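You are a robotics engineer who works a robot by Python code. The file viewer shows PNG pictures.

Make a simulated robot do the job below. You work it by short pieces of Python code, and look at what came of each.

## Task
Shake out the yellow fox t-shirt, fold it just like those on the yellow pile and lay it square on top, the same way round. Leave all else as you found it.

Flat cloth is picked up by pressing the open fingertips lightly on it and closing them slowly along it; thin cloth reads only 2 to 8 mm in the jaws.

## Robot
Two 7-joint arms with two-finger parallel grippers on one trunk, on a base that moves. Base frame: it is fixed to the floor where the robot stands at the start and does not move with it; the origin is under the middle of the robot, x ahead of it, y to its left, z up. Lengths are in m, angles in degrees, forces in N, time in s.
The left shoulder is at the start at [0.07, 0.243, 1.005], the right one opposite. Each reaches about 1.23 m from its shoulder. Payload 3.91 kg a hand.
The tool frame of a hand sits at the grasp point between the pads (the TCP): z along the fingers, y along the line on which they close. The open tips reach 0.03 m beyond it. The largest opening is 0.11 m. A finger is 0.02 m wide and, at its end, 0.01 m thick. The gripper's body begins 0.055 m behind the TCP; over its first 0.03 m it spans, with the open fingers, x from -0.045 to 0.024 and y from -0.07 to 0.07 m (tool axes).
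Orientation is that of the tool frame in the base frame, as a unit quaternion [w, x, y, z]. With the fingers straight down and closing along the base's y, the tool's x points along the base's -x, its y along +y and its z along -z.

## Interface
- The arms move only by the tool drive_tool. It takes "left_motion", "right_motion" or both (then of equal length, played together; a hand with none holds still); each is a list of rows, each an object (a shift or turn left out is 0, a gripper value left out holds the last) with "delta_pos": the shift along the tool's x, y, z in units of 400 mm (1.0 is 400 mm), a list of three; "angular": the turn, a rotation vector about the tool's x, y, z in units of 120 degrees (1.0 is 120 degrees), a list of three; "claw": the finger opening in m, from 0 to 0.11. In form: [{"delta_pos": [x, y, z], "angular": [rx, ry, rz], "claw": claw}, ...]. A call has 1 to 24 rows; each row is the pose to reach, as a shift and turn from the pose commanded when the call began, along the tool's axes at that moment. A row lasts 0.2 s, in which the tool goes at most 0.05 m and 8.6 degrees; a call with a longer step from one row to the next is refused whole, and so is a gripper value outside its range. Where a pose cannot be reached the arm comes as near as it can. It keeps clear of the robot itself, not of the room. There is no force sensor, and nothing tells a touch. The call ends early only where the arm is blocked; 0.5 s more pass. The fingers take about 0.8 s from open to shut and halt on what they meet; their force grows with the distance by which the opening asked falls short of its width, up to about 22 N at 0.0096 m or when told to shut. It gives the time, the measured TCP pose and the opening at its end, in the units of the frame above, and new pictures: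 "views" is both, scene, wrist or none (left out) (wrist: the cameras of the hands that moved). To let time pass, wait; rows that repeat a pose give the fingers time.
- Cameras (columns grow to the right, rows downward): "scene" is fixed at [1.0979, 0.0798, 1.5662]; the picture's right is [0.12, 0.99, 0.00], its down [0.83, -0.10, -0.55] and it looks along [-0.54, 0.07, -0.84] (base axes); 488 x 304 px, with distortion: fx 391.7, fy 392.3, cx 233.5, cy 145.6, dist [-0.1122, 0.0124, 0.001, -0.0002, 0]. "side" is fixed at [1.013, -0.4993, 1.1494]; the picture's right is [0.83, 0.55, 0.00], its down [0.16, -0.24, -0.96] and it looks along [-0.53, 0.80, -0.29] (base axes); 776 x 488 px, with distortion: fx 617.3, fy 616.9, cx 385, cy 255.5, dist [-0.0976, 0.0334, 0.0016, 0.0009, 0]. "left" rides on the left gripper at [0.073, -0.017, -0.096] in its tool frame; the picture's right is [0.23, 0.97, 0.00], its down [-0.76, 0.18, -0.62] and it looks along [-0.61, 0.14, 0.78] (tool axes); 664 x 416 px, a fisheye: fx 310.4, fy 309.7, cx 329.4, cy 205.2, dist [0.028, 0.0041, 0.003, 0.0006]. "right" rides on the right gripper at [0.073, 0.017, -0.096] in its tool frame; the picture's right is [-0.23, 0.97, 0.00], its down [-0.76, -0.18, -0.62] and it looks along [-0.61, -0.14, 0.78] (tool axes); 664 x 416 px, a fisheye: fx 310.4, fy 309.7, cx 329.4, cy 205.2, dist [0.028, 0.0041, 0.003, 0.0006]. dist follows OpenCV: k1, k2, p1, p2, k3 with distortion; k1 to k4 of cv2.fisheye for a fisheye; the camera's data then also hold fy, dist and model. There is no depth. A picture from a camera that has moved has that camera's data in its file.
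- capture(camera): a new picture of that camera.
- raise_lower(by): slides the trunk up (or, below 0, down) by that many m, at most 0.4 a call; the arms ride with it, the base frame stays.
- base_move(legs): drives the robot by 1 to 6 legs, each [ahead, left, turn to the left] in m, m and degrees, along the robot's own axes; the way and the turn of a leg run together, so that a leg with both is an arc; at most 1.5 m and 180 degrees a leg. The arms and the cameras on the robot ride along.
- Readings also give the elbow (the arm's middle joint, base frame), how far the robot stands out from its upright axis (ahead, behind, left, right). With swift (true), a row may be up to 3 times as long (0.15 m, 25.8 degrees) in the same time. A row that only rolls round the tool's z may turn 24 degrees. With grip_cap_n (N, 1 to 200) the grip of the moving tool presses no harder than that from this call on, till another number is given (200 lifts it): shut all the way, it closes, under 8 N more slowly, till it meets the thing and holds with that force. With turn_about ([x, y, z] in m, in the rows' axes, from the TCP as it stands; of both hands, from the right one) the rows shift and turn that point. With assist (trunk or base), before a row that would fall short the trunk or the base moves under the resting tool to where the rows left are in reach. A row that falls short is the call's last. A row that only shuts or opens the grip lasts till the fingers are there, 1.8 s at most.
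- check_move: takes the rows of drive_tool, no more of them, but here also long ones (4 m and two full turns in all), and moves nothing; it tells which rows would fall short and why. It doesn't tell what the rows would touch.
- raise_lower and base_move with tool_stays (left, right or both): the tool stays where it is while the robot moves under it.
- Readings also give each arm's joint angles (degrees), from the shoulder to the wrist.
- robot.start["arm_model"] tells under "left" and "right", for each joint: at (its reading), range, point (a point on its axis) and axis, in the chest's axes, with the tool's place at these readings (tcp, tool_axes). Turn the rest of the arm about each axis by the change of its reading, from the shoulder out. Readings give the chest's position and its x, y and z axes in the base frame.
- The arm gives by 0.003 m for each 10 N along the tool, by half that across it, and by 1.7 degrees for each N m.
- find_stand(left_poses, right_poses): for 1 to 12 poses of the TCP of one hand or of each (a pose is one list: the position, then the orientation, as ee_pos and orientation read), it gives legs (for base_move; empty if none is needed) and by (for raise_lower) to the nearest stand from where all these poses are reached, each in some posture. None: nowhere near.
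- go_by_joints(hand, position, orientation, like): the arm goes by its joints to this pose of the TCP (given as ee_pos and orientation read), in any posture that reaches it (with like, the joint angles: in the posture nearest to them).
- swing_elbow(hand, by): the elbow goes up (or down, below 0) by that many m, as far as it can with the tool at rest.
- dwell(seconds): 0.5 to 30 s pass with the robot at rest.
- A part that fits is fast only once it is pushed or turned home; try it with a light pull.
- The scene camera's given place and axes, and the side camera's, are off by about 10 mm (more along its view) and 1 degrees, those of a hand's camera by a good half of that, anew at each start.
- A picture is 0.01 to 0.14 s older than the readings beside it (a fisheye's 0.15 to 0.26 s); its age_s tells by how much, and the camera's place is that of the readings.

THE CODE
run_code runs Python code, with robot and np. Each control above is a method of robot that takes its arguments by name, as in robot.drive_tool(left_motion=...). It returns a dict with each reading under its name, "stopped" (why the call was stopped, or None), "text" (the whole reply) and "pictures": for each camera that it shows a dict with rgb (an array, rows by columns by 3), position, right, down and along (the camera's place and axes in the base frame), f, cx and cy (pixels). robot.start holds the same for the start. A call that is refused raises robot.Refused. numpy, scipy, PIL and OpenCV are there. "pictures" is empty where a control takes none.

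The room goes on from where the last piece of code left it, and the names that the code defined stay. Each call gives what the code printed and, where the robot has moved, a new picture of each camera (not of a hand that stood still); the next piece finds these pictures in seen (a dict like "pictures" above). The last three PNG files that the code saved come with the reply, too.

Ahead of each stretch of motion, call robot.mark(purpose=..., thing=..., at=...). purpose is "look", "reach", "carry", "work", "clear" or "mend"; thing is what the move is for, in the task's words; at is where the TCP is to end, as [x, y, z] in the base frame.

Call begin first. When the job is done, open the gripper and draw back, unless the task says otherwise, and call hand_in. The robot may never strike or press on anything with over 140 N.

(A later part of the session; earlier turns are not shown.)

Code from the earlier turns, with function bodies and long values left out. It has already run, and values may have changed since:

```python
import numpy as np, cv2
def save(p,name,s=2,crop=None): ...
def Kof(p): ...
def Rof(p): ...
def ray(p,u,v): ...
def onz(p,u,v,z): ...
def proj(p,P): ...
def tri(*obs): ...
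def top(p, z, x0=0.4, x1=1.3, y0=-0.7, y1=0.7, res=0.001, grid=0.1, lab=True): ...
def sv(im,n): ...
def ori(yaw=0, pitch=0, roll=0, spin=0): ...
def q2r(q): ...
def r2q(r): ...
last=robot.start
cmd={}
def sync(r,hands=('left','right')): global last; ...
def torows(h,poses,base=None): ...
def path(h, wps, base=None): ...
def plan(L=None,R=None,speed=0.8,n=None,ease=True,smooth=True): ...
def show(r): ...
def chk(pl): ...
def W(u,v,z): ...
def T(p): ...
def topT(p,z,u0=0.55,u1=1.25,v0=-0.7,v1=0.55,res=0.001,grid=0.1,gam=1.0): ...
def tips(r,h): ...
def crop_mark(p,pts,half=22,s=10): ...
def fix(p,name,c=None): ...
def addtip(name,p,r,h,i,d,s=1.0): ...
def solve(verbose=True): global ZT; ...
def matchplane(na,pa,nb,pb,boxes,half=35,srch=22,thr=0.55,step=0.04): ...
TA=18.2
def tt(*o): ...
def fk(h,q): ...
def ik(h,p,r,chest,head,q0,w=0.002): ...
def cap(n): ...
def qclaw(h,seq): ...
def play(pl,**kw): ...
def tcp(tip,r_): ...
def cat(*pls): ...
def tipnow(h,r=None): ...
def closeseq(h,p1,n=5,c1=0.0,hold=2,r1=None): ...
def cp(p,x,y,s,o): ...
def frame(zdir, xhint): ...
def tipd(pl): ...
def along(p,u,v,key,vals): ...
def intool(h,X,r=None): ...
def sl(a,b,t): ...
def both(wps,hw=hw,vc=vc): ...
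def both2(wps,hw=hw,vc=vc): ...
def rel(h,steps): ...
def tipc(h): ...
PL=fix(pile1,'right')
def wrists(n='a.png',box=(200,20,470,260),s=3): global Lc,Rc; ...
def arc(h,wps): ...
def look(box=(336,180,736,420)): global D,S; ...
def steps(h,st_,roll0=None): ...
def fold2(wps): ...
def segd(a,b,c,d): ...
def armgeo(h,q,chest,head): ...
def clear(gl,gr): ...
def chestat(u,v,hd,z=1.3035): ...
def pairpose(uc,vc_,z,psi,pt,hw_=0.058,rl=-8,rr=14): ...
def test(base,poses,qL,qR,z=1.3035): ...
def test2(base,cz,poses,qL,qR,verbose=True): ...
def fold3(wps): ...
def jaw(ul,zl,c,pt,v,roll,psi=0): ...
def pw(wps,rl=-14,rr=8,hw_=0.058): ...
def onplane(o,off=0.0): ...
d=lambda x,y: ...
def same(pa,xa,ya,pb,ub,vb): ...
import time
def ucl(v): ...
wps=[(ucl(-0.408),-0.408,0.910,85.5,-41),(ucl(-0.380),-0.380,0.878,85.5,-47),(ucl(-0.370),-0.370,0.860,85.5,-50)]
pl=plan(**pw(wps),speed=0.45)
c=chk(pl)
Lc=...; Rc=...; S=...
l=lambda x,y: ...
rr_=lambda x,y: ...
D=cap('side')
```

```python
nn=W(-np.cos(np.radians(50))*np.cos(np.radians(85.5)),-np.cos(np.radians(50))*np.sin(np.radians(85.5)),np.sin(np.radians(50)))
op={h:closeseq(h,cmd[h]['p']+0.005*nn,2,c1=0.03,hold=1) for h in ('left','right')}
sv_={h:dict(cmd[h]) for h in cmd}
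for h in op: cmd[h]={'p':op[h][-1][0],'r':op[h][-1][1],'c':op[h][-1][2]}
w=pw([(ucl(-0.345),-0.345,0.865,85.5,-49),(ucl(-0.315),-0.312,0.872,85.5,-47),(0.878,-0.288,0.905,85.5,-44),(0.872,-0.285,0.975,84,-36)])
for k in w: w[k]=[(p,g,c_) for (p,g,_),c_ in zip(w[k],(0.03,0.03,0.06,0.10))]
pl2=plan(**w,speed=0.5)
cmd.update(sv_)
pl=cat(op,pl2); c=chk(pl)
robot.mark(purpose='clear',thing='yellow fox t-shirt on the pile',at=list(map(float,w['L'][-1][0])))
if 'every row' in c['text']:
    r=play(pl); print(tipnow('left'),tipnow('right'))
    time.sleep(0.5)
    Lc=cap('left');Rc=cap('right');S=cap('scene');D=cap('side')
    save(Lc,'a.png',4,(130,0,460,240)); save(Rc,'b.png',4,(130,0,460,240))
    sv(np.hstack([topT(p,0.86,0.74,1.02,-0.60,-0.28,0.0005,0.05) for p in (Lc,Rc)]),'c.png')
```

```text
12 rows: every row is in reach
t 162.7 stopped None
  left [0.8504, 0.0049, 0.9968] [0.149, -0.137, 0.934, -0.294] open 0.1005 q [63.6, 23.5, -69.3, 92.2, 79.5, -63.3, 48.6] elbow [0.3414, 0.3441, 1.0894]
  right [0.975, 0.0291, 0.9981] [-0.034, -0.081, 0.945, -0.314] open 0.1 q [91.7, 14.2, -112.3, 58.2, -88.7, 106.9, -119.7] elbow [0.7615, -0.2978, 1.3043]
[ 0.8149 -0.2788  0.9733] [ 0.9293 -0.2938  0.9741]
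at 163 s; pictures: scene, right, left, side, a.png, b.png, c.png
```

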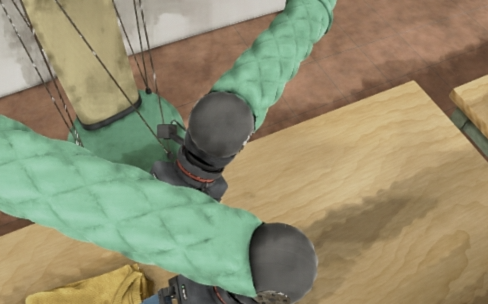

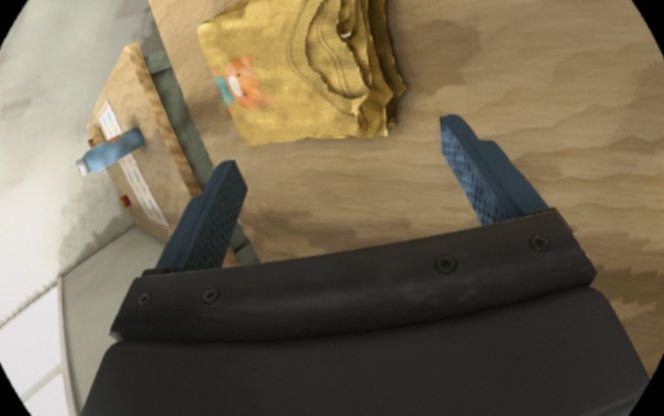

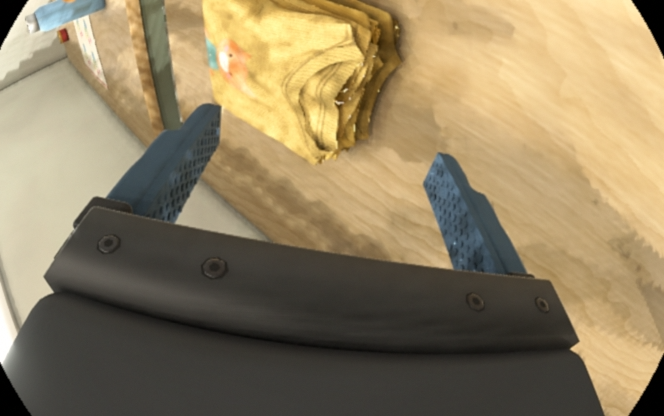

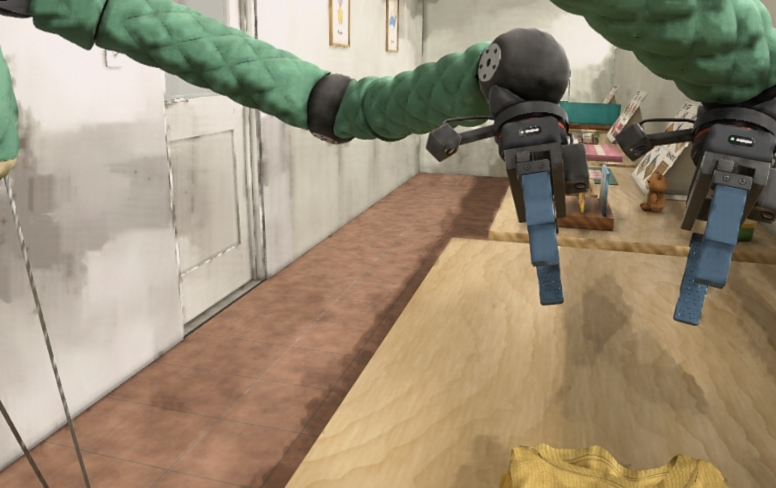

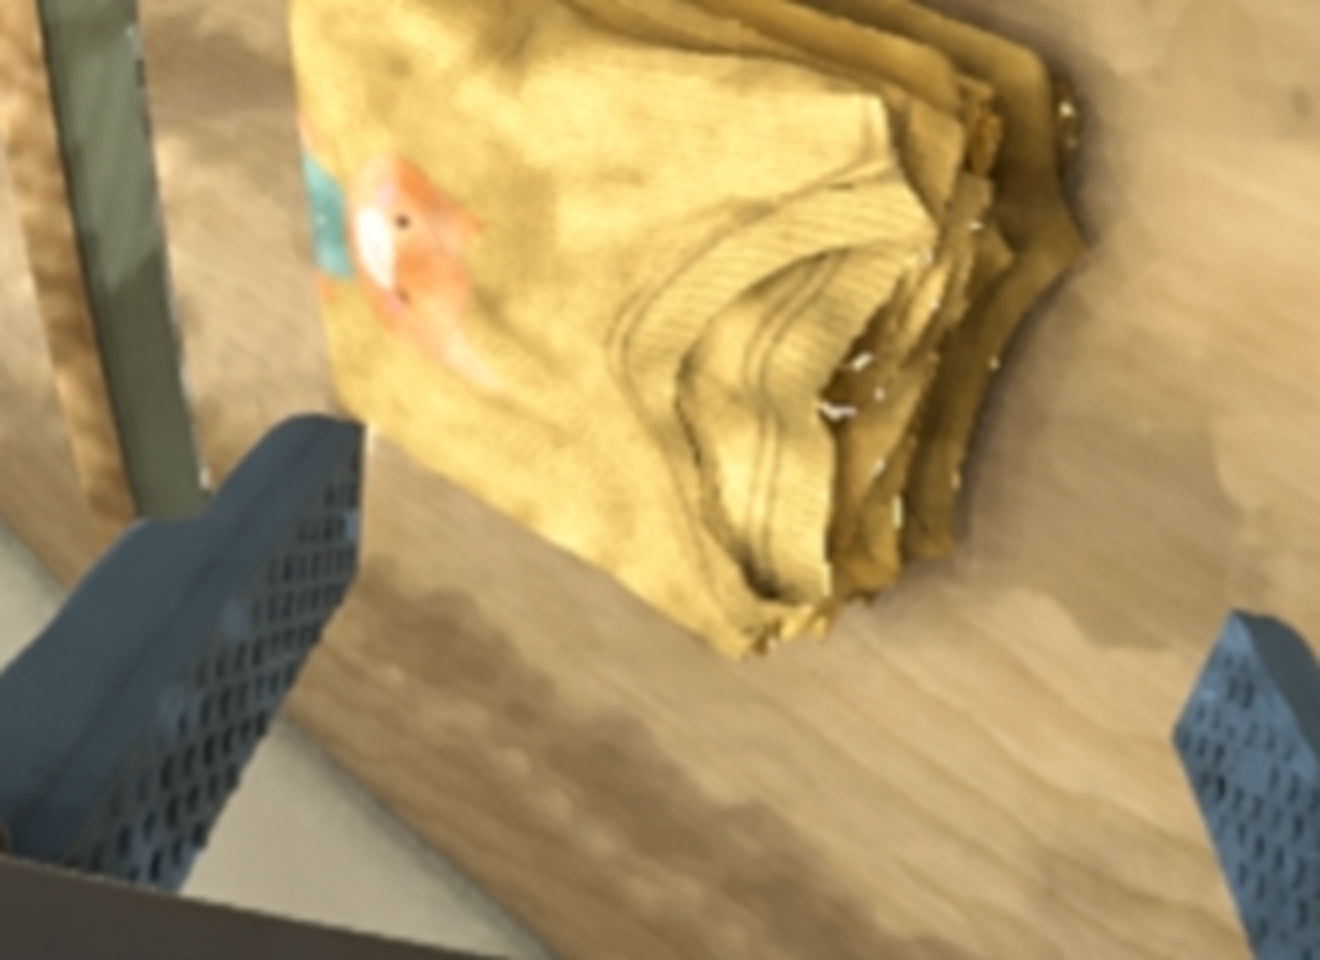

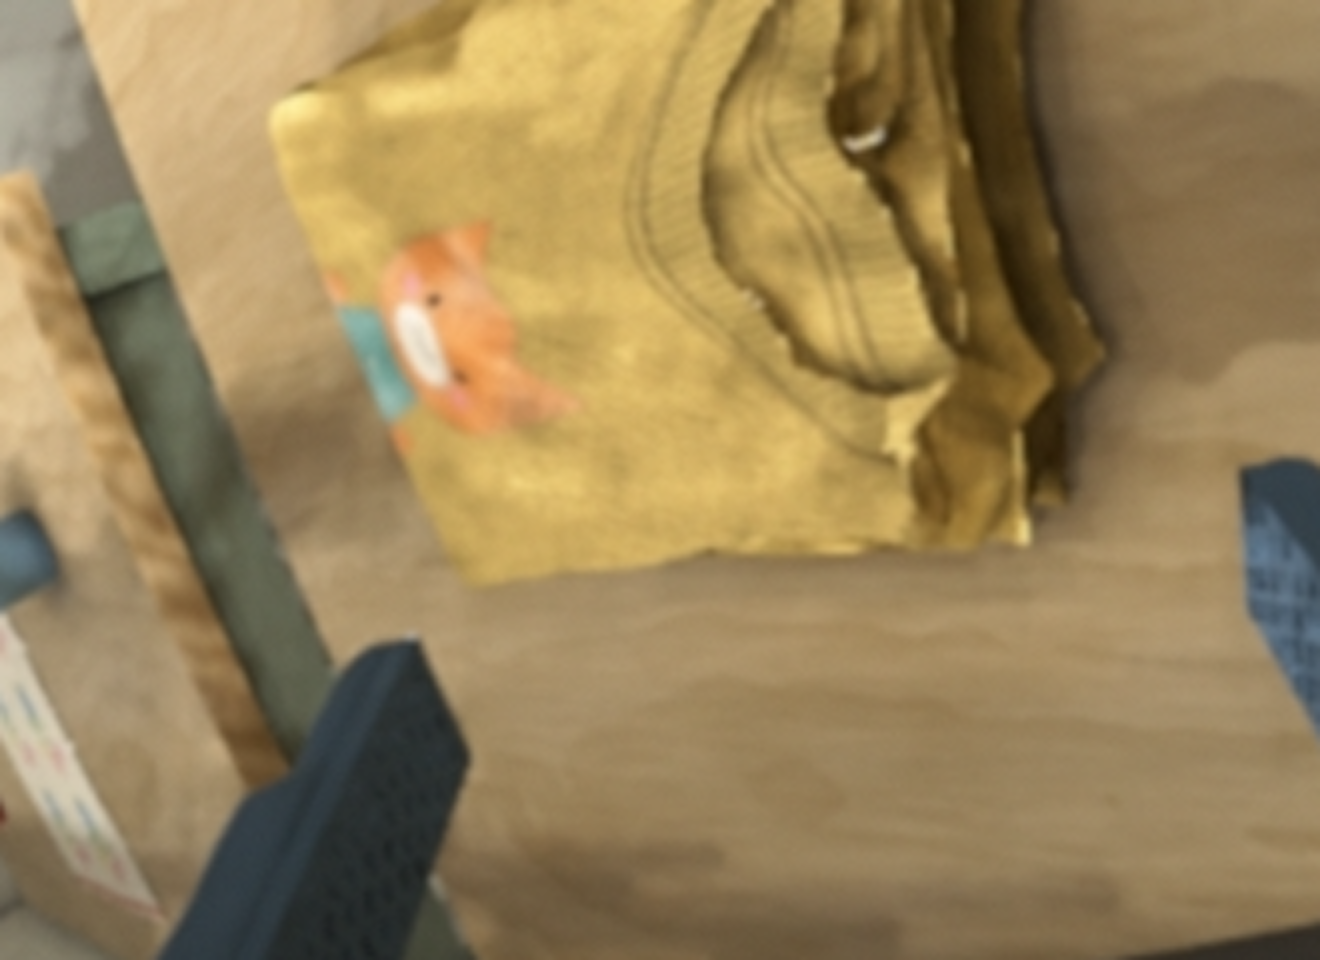

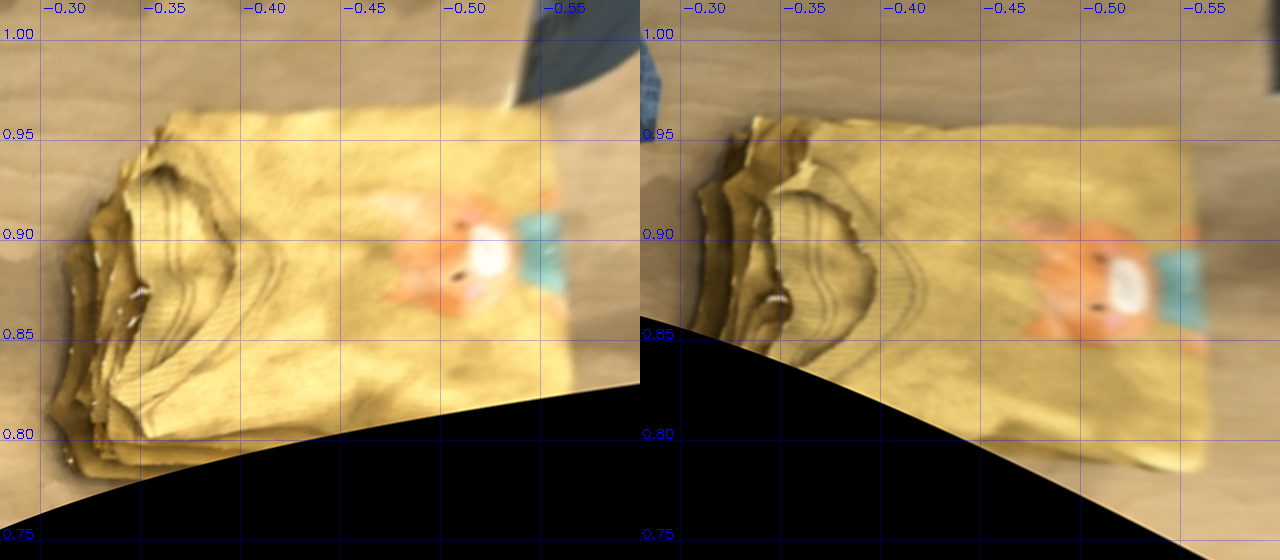

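```python
l=lambda x,y:cp(Lc,x,y,4,(130,0)); rr_=lambda x,y:cp(Rc,x,y,4,(130,0))
print('near eye',tt(l(402,221),rr_(434,299)),'far eye',tt(l(403,297),rr_(462,376)))
print('near ear',tt(l(486,228),rr_(490,222)),'far ear',tt(l(508,398),rr_(580,405)))
print('neck front seam',tt(l(610,350),rr_(628,215)))
print('far neck tip',tt(l(830,590),rr_(957,372)))
print('far fold corner',tt(l(345,412),rr_(480,583)))
print('far shoulder',tt(l(740,657),rr_(912,548)))
print('teal near',tt(l(303,152),rr_(338,310)),'teal far',tt(l(325,275),rr_(392,418)))
print('pile top far neck tip',tt(l(900,572),rr_(1052,385)),'bottom',tt(l(955,548),rr_(1103,350)))
for z in (0.86,0.87,0.875): print(z,'near fold corner',T(onz(*rr_(275,115),z)).round(3))
save(S,'a.png',7,(10,250,170,304)); save(D,'b.png',4,(470,400,776,488))
# dense heights by plane sweep
us=np.arange(0.80,0.961,0.02); vs=np.arange(-0.36,-0.541,-0.02)
def patch(p,u,v,z,r=0.012):
    g=np.linspace(-r,r,21);U,V=np.meshgrid(u+g,v+g);a=np.radians(TA)
    uv=proj(p,np.stack([U*np.cos(a)-V*np.sin(a),U*np.sin(a)+V*np.cos(a),np.full_like(U,z)],-1)).astype(np.float32)
    if uv[...,1].min()<0: return None
    im=cv2.remap(np.ascontiguousarray(p['rgb']),uv[...,0],uv[...,1],cv2.INTER_LINEAR).astype(float); im-=im.mean((0,1)); return im.ravel()/(np.linalg.norm(im)+1e-6)
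for u in us[::-1]:
    row=[]
    for v in vs:
        best=(-1,0)
        for z in np.arange(0.835,0.895,0.002):
            a,b=patch(Lc,u,v,z),patch(Rc,u,v,z)
            if a is None or b is None: continue
            best=max(best,(a@b,z))
        row.append('%3d'%round((best[1]-0.8)*1000) if best[0]>0.7 else '  .')
    print(round(u,2),' '.join(row))
```

```text
near eye (array([ 0.868, -0.483,  0.878]), [0.0006, 0.0006]) far eye (array([ 0.891, -0.482,  0.879]), [0.0007, 0.0007])
near ear (array([ 0.857, -0.445,  0.881]), [0.0002, 0.0002]) far ear (array([ 0.908, -0.443,  0.876]), [0.0001, 0.0001])
neck front seam (array([ 0.87 , -0.396,  0.885]), [0.0007, 0.0007])
far neck tip (array([ 0.922, -0.342,  0.861]), [0.0007, 0.0007])
far fold corner (array([ 0.953, -0.529,  0.871]), [0.0019, 0.0019])
far shoulder (array([ 0.959, -0.365,  0.863]), [0.0011, 0.0011])
teal near (array([ 0.858, -0.527,  0.881]), [0.0004, 0.0004]) teal far (array([ 0.894, -0.518,  0.883]), [0.0002, 0.0002])
pile top far neck tip (array([ 0.935, -0.341,  0.826]), [0.0003, 0.0003]) bottom (array([ 0.931, -0.335,  0.809]), [0.0002, 0.0002])
0.86 near fold corner [ 0.787 -0.556  0.86 ]
0.87 near fold corner [ 0.791 -0.539  0.87 ]
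0.875 near fold corner [ 0.794 -0.531  0.875]
0.96   .  65  67  71  71  71  75  71   .   .
0.94   .   .  75  73   .  81  77   .   .   .
0.92  35  73   .   .   .   .   .   .   .   .
0.9  51   .   .   .  71   .  35  79  77   .
0.88  55   .  81  71   .   .  81  81  83   .
0.86  65  69   .   .   .   .  79  83  81   .
0.84   .   .  39  85  83   .  81   .  65  73
0.82   .   .   .   .  83   .   .   .   .   .
0.8   .   .   .   .   .   .   .   .   .   .
at 163 s; pictures: a.png, b.png
```

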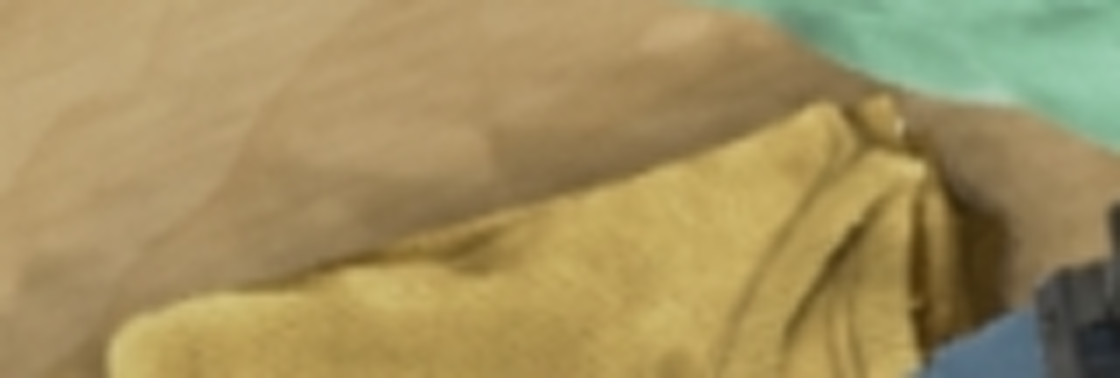

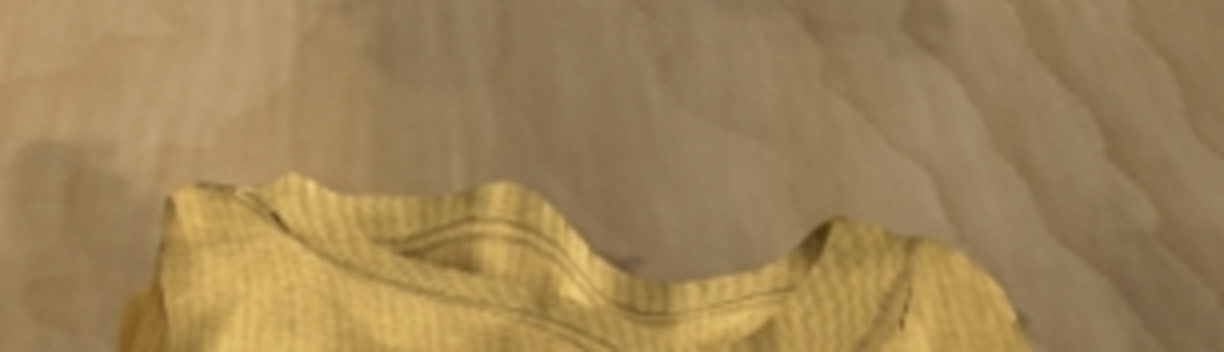

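```python
def pwc(wps,c_,**k):
    w=pw(wps,**k)
    for kk in w: w[kk]=[(p,g,c_) for p,g,_ in w[kk]]
    return w
def seqplan(*segs):
    sv_={h:dict(cmd[h]) for h in cmd}; out=[]
    for w,kw in segs:
        if w=='hold': p_={h:[(cmd[h]['p'],cmd[h]['r'],cmd[h]['c'])]*kw for h in ('left','right')}
        else: p_=plan(**w,**kw)
        out.append(p_)
        for h in p_: cmd[h]={'p':p_[h][-1][0],'r':p_[h][-1][1],'c':p_[h][-1][2]}
    cmd.update(sv_); return cat(*out)
K=dict(rl=-17,rr=12,hw_=0.05)
pl=seqplan((pwc([(0.876,-0.39,0.95,85,-14),(0.876,-0.455,0.915,85.5,-2),(0.876,-0.462,0.892,85.5,0)],0.10,**K),dict(speed=0.7)),
           (pwc([(0.876,-0.462,0.854,85.5,0)],0.10,**K),dict(n=4)),('hold',2))
c=chk(pl)
ch=np.array(last['chest position']); 
test2((-0.019,-0.29,9.7),1.3035,[(0.876,-0.462,0.854,85.5,0,0.05,-17,12)],np.array(last['left_joint angles']),np.array(last['right_joint angles']))
```

```text
14 rows: every row is in reach
   (0.876, -0.462, 0.854, 85.5, 0) L [ 69.  -3. -89.  71.  55. -77.  63.] 0.0 R [  81.   38. -102.   66.  -81.   80. -138.] 0.0 elR [ 0.58 -0.74  1.23] 0.034 ('hand', 'cam')
at 163 s; pictures: scene, side
```

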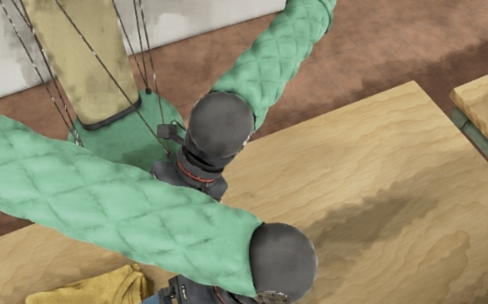

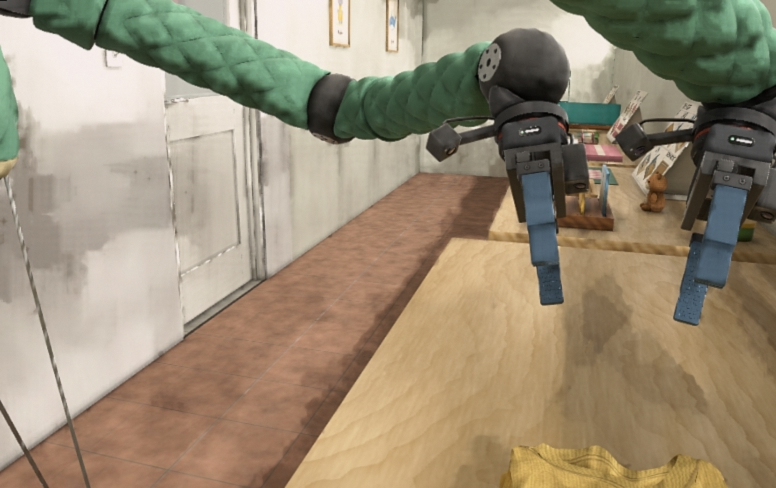

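```python
before=(Lc,Rc)
robot.mark(purpose='work',thing='pat the folded t-shirt flat on the pile',at=list(map(float,pl['left'][-1][0])))
r=play(pl); print(tipnow('left'),tipnow('right'))
Lc=cap('left');Rc=cap('right');S=cap('scene')
save(Lc,'a.png',3,(130,0,560,280)); save(Rc,'b.png',3,(130,0,560,280))
```

```text
t 165.7 stopped None
  left [0.9212, -0.1809, 0.8835] [0.149, -0.118, 0.982, 0.016] open 0.1 q [71.1, -2.5, -90.3, 73.1, 55.8, -76.8, 64.6] elbow [0.4989, 0.1535, 1.1333]
  right [1.0326, -0.1554, 0.8824] [-0.105, -0.116, 0.988, -0.014] open 0.0999 q [81.4, 39.4, -100.8, 69.6, -82.6, 80.9, -136.2] elbow [0.7816, -0.535, 1.2332]
  off right [ 0.0015 -0.0034 -0.0009] 0.4
[ 0.8275 -0.4604  0.8548] [ 0.9261 -0.4697  0.8531]
at 166 s; pictures: scene, right, left, side, a.png, b.png
```

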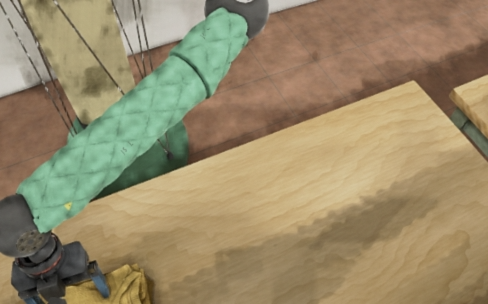

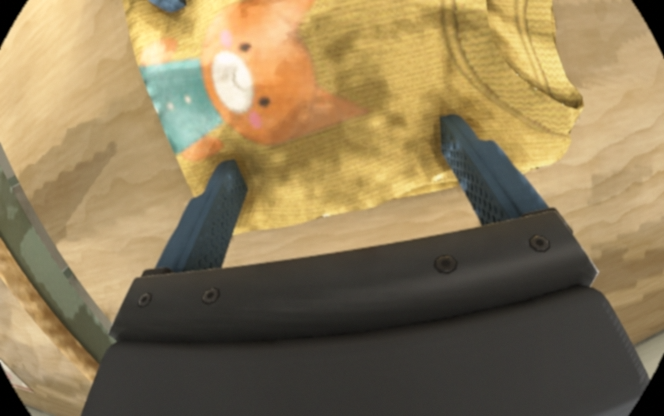

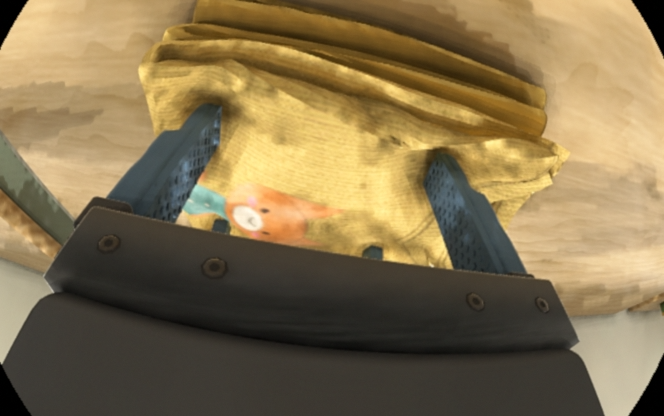

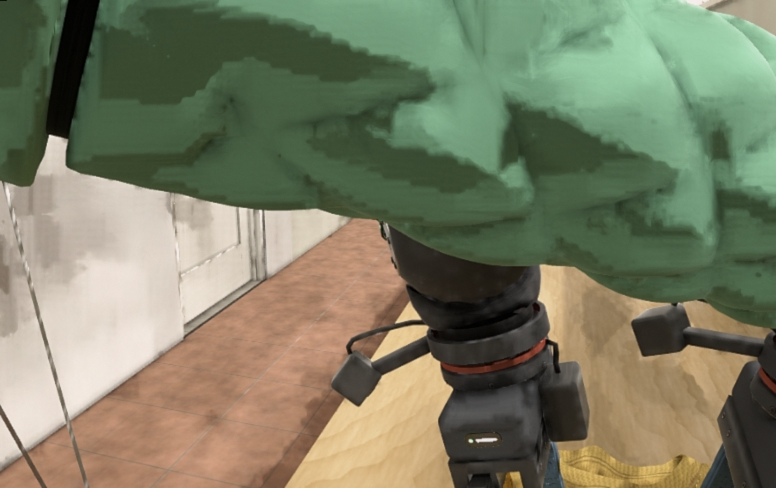

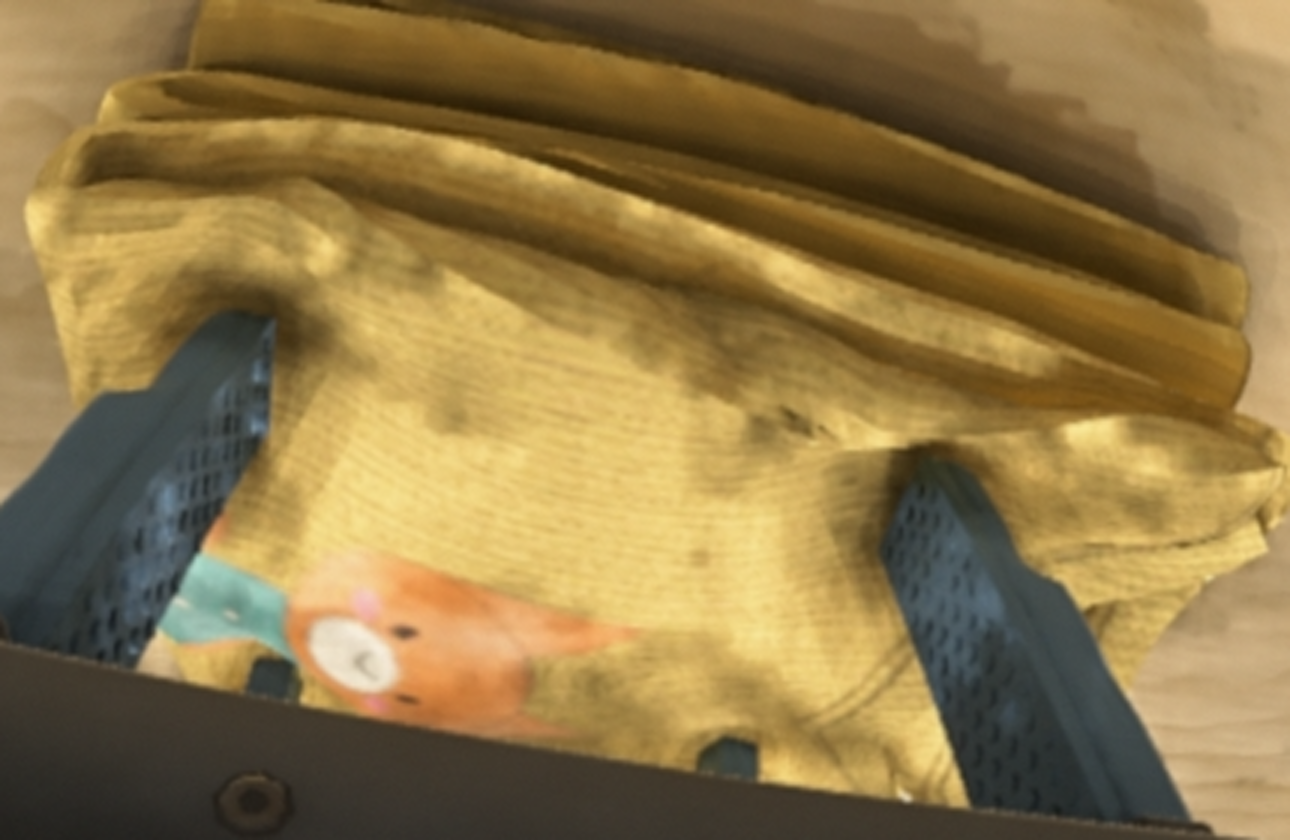

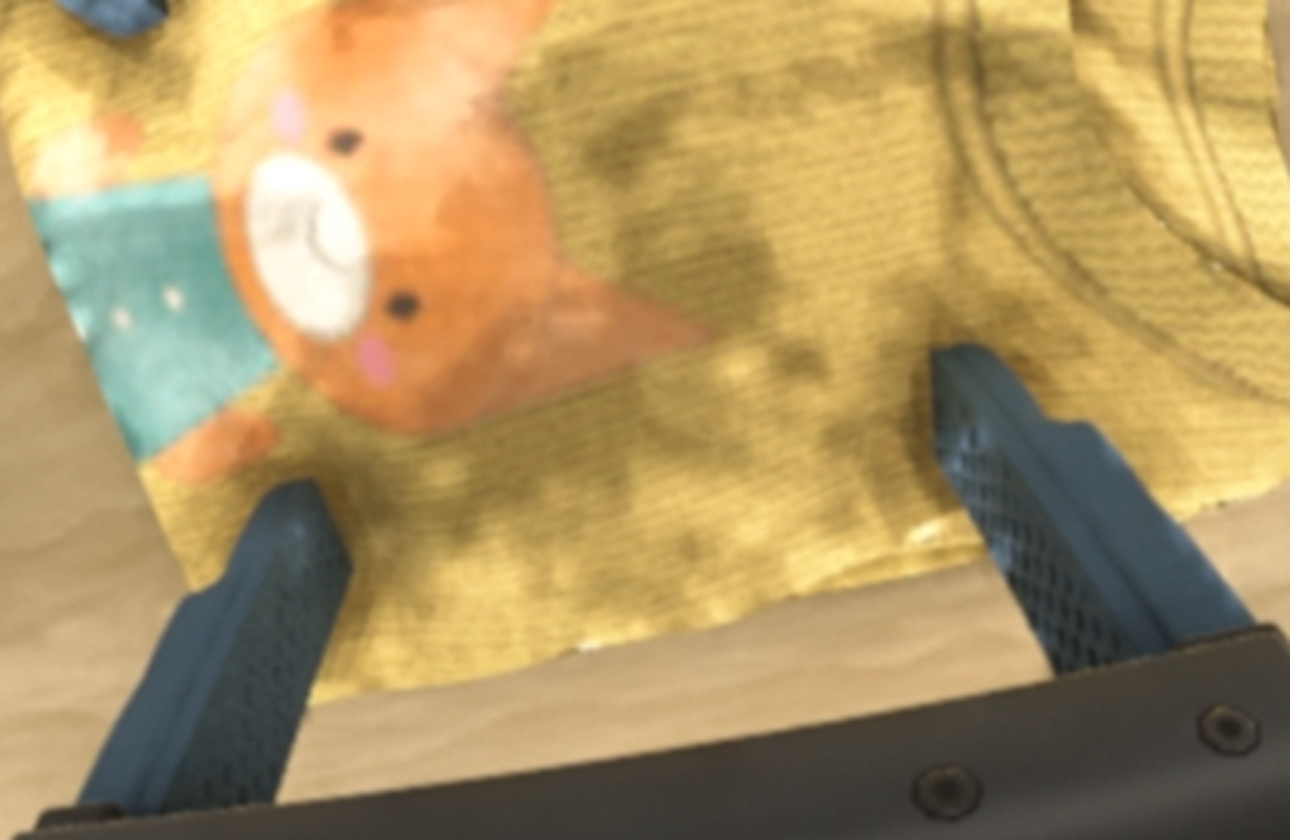

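```python
pl=seqplan((pwc([(0.876,-0.462,0.895,85.5,0),(0.872,-0.43,0.95,84,-6),(0.858,-0.30,1.04,76,-24)],0.10,**K),dict(speed=0.65)))
c=chk(pl)
robot.mark(purpose='clear',thing='yellow fox t-shirt on the pile',at=list(map(float,pl['left'][-1][0])))
if 'every row' in c['text']:
    r=play(pl); print(tipnow('left'),tipnow('right'))
    time.sleep(1.0)
    Lc=cap('left');Rc=cap('right');S=cap('scene');D=cap('side')
    save(Lc,'a.png',5,(190,0,430,190)); save(Rc,'b.png',5,(190,0,430,190))
    sv(np.hstack([topT(p,0.865,0.74,1.02,-0.60,-0.28,0.0005,0.05) for p in (Lc,Rc)]),'c.png')
```

```text
10 rows: every row is in reach
t 168.1 stopped None
  left [0.8487, -0.0101, 1.0663] [0.152, -0.067, 0.966, -0.2] open 0.1006 q [71.3, 21.4, -71.9, 94.4, 76.9, -72.7, 47.9] elbow [0.3761, 0.3421, 1.15]
  right [0.9646, -0.0012, 1.0662] [-0.097, -0.014, 0.973, -0.209] open 0.1 q [94.4, 23.2, -105.1, 66.5, -79.4, 105.5, -111.4] elbow [0.783, -0.3791, 1.3327]
[ 0.8088 -0.2881  1.0401] [ 0.9069 -0.3124  1.0394]
at 168 s; pictures: scene, right, left, side, a.png, b.png, c.png
```

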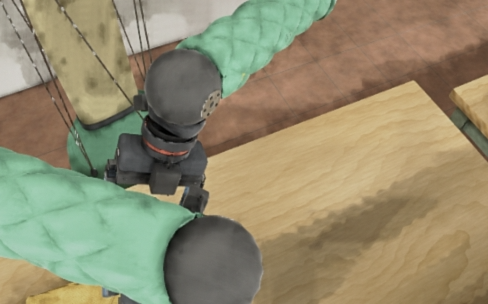

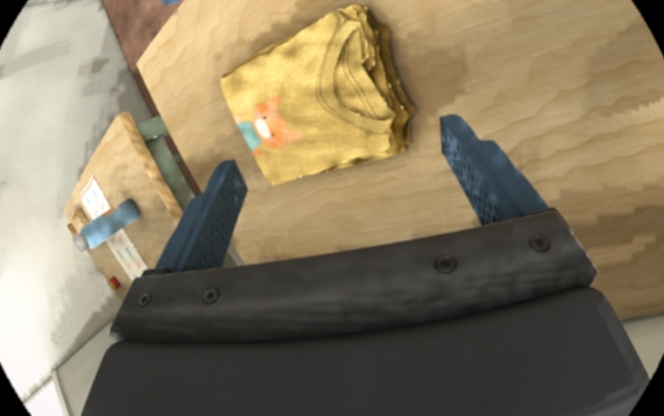

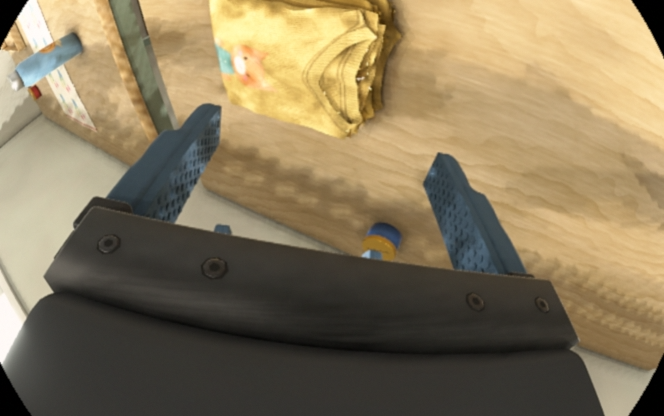

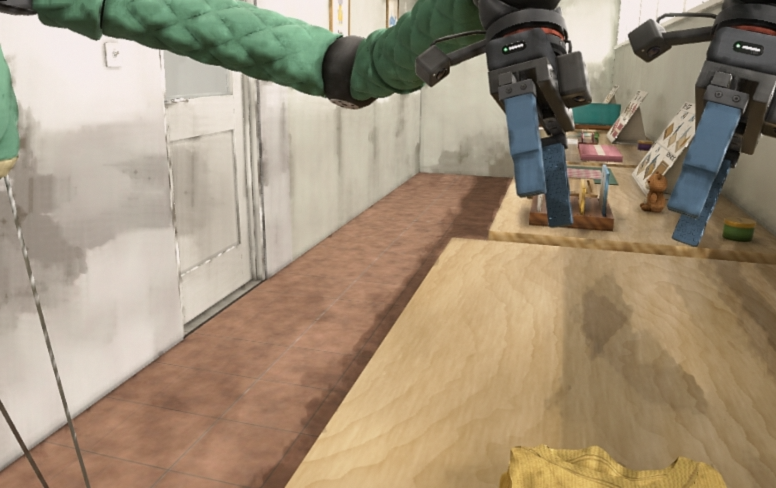

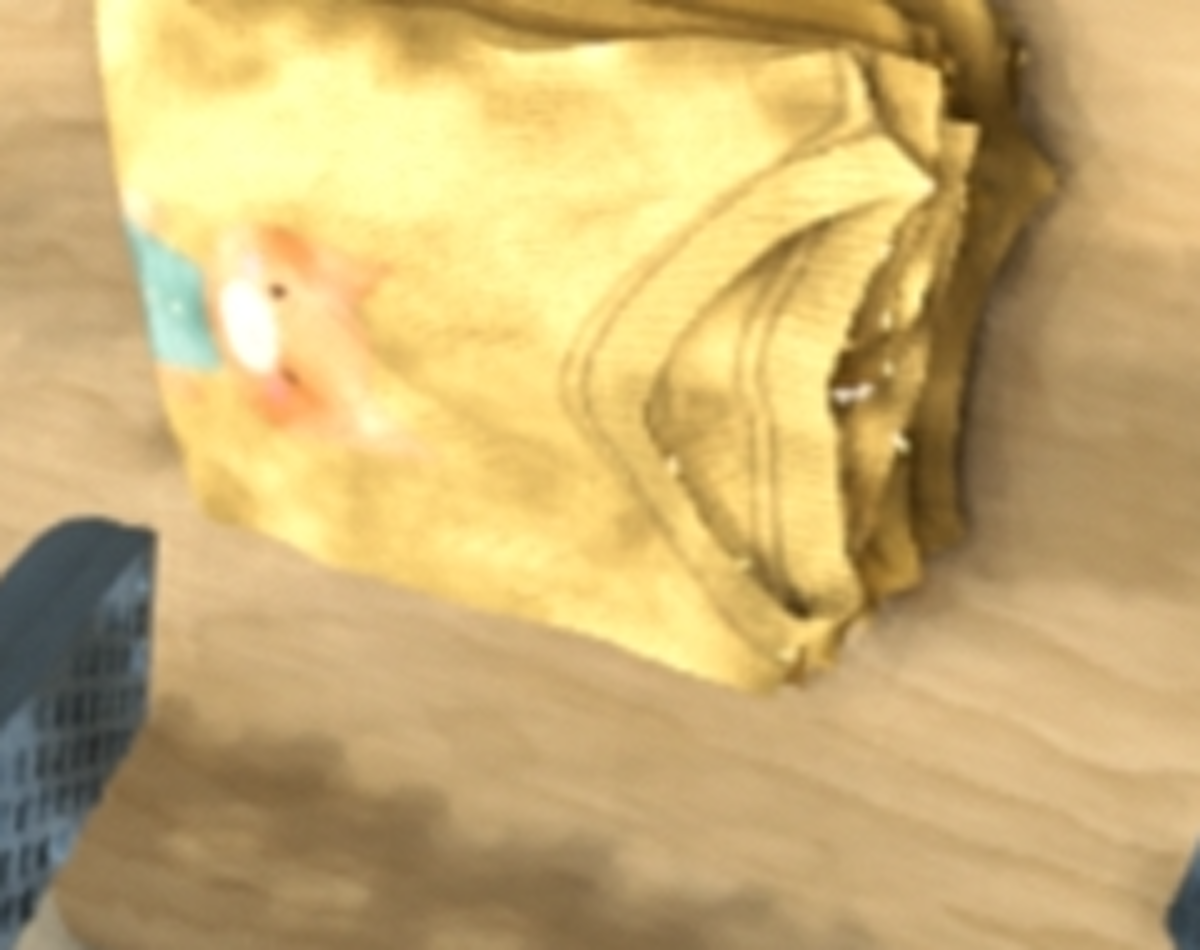

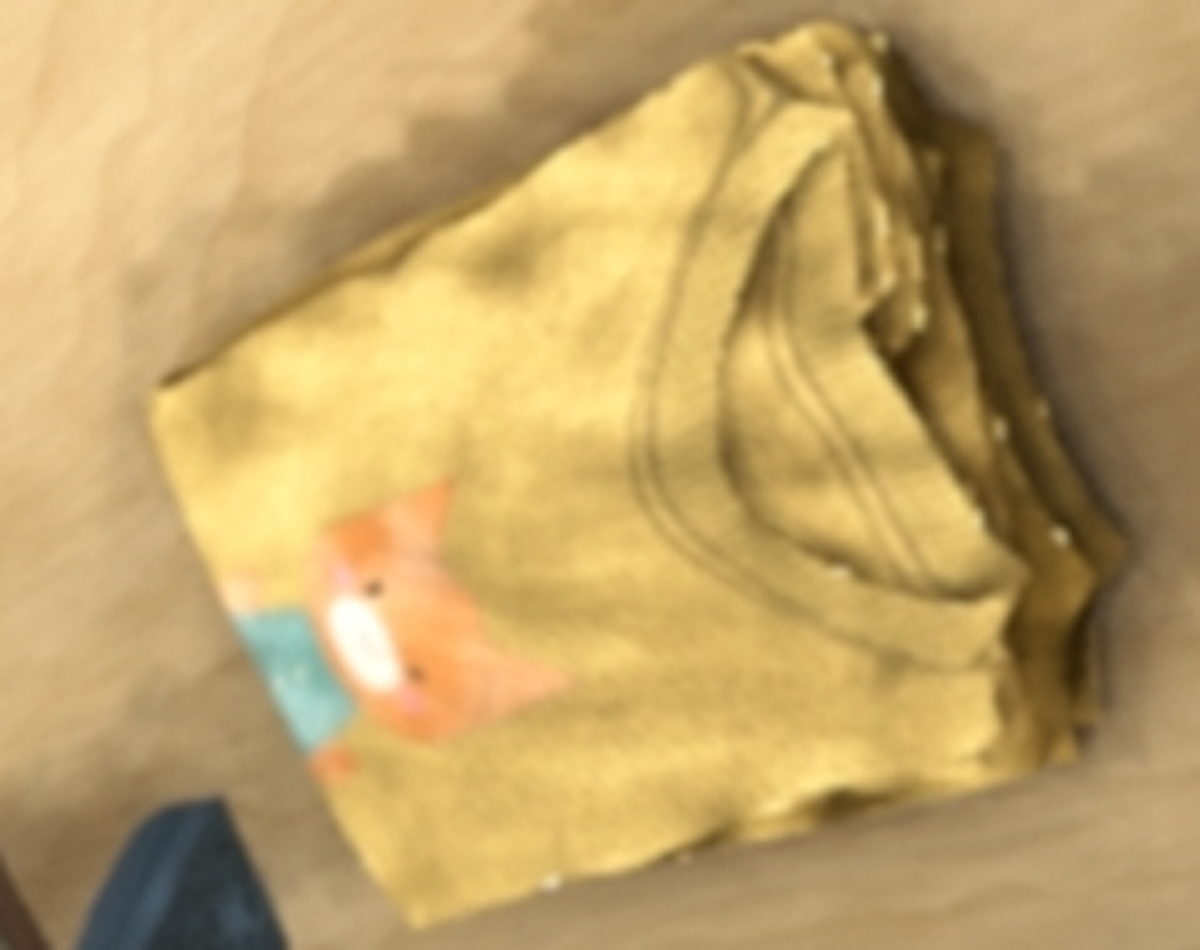

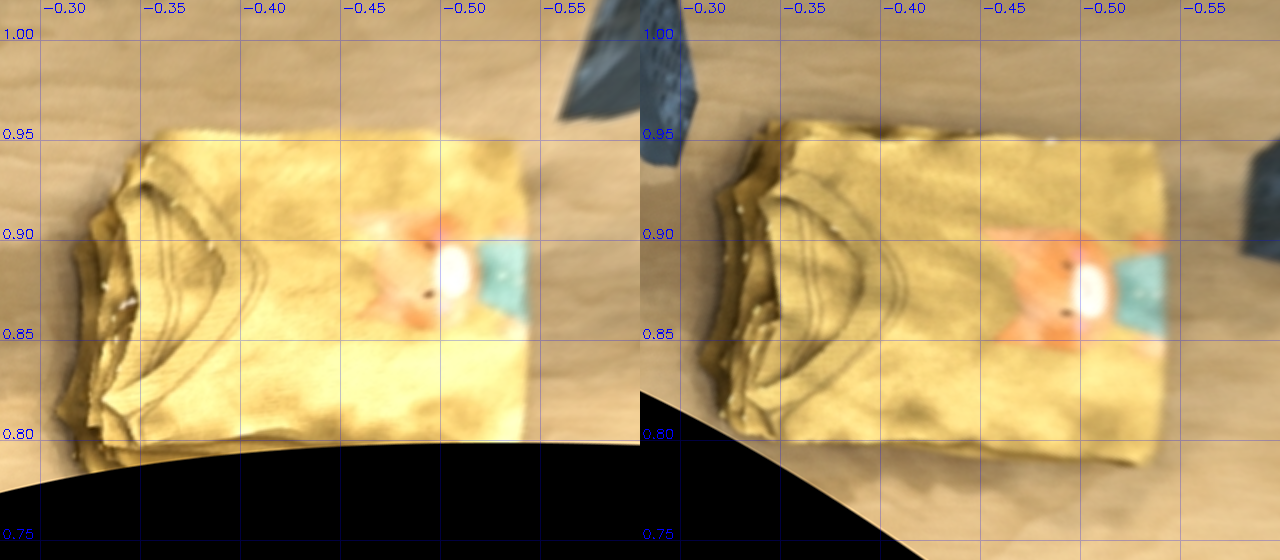

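```python
l=lambda x,y:cp(Lc,x,y,5,(190,0)); rr_=lambda x,y:cp(Rc,x,y,5,(190,0))
print('near eye',tt(l(278,291),rr_(374,587)),'far eye',tt(l(288,380),rr_(417,673)))
print('near ear',tt(l(392,268),rr_(455,478)),'far ear',tt(l(435,455),rr_(578,681)))
print('neck front seam',tt(l(562,385),rr_(632,455)))
print('near neck tip',tt(l(933,187),rr_(850,113)),'far neck tip',tt(l(862,598),rr_(1025,578)))
print('near shoulder',tt(l(850,50),rr_(735,52)),'far shoulder',tt(l(770,692),rr_(985,760)))
print('far fold corner',tt(l(208,518),rr_(418,925)))
print('teal near',tt(l(125,220),rr_(235,622)),'teal far',tt(l(158,362),rr_(310,750)))
print('hem corner near',tt(l(940,70),rr_(828,62)))
for z in (0.86,0.865,0.87): print(z,'near fold corner',T(onz(*rr_(150,400),z)).round(3))
print('pile top far neck tip',tt(l(918,582),rr_(1093,578)),'bottom',tt(l(965,535),rr_(1130,545)))
print('tin',T(onz(Lc,384,236,0.815)).round(3))
for u in us[::-1]:
    row=[]
    for v in vs:
        best=(-1,0)
        for z in np.arange(0.845,0.895,0.002):
            a,b=patch(Lc,u,v,z),patch(Rc,u,v,z)
            if a is None or b is None: continue
            best=max(best,(a@b,z))
        row.append('%3d'%round((best[1]-0.8)*1000) if best[0]>0.7 else '  .')
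    print(round(u,2),' '.join(row))
# overlay: outline of the pile's top shirt on the new shirt
im=topT(Rc,0.868,0.74,1.02,-0.60,-0.28,0.0004,0)
poly=[(0.793,-0.354),(0.834,-0.332),(0.882,-0.347),(0.934,-0.340),(0.969,-0.365),(0.957,-0.555),(0.789,-0.541)]
pts=np.array([[(-0.28-v)/0.0004,(1.02-u)/0.0004] for u,v in poly],np.int32); cv2.polylines(im,[pts],True,(255,0,0),1)
sv(np.hstack([topT(PL,0.835,0.74,1.02,-0.60,-0.28,0.0004,0),im]),'a.png')
```

```text
near eye (array([ 0.864, -0.48 ,  0.88 ]), [0.0002, 0.0002]) far eye (array([ 0.887, -0.479,  0.882]), [0.0005, 0.0005])
near ear (array([ 0.852, -0.443,  0.883]), [0.0005, 0.0005]) far ear (array([ 0.905, -0.444,  0.873]), [0.0003, 0.0003])
neck front seam (array([ 0.866, -0.395,  0.893]), [0.0007, 0.0007])
near neck tip (array([ 0.822, -0.333,  0.862]), [0.0008, 0.0008]) far neck tip (array([ 0.921, -0.34 ,  0.861]), [0.0012, 0.0012])
near shoulder (array([ 0.799, -0.351,  0.859]), [0.0005, 0.0005]) far shoulder (array([ 0.954, -0.362,  0.865]), [0.0025, 0.0025])
far fold corner (array([ 0.948, -0.533,  0.867]), [0.0004, 0.0004])
teal near (array([ 0.853, -0.532,  0.875]), [0.0003, 0.0003]) teal far (array([ 0.892, -0.528,  0.877]), [0.0007, 0.0007])
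hem corner near (array([ 0.805, -0.34 ,  0.839]), [0.0, 0.0])
0.86 near fold corner [ 0.787 -0.538  0.86 ]
0.865 near fold corner [ 0.789 -0.533  0.865]
0.87 near fold corner [ 0.79  -0.528  0.87 ]
pile top far neck tip (array([ 0.929, -0.335,  0.837]), [0.0008, 0.0008]) bottom (array([ 0.929, -0.331,  0.812]), [0.0005, 0.0005])
tin [ 1.184 -0.29   0.815]
0.96   .   .   .   .   .   .   .   .   .   .
0.94   .   .  71  87  71   .   .  71   .   .
0.92   .   .   .   .   .   .   .   .  79  83
0.9  47   .  67   .   .   .   .   .  79  75
0.88  55   .   .   .   .   .  81  79  81  69
0.86   .  77  83   .   .  83  81  81  79  73
0.84  67  73   .  87  83  83  81  81  81  69
0.82   .   .  73  79   .   .   .  73  83  67
0.8   .   .   .   .   .   .   .   .   .   .
at 168 s; pictures: a.png
```

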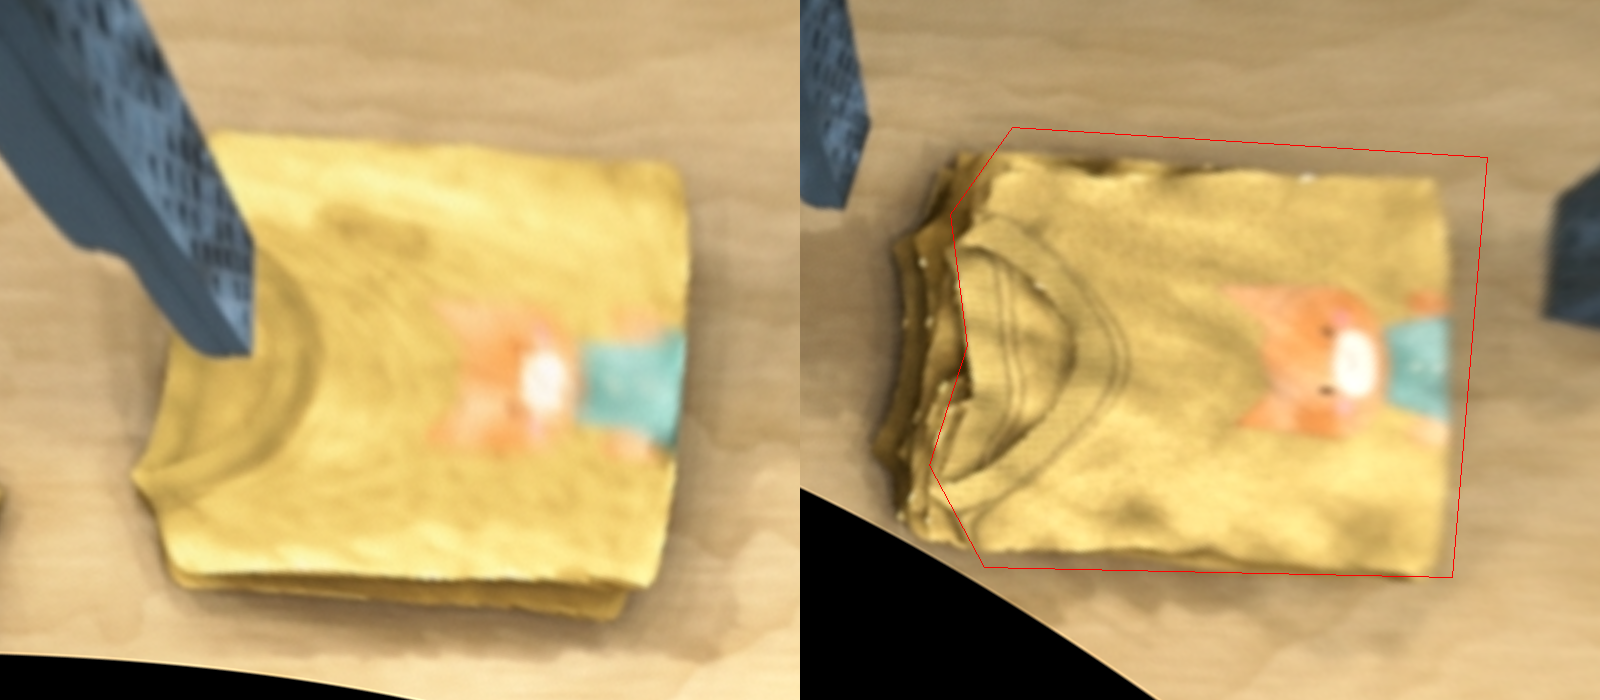

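Request:
hand_in()

```text
Handed in.
```

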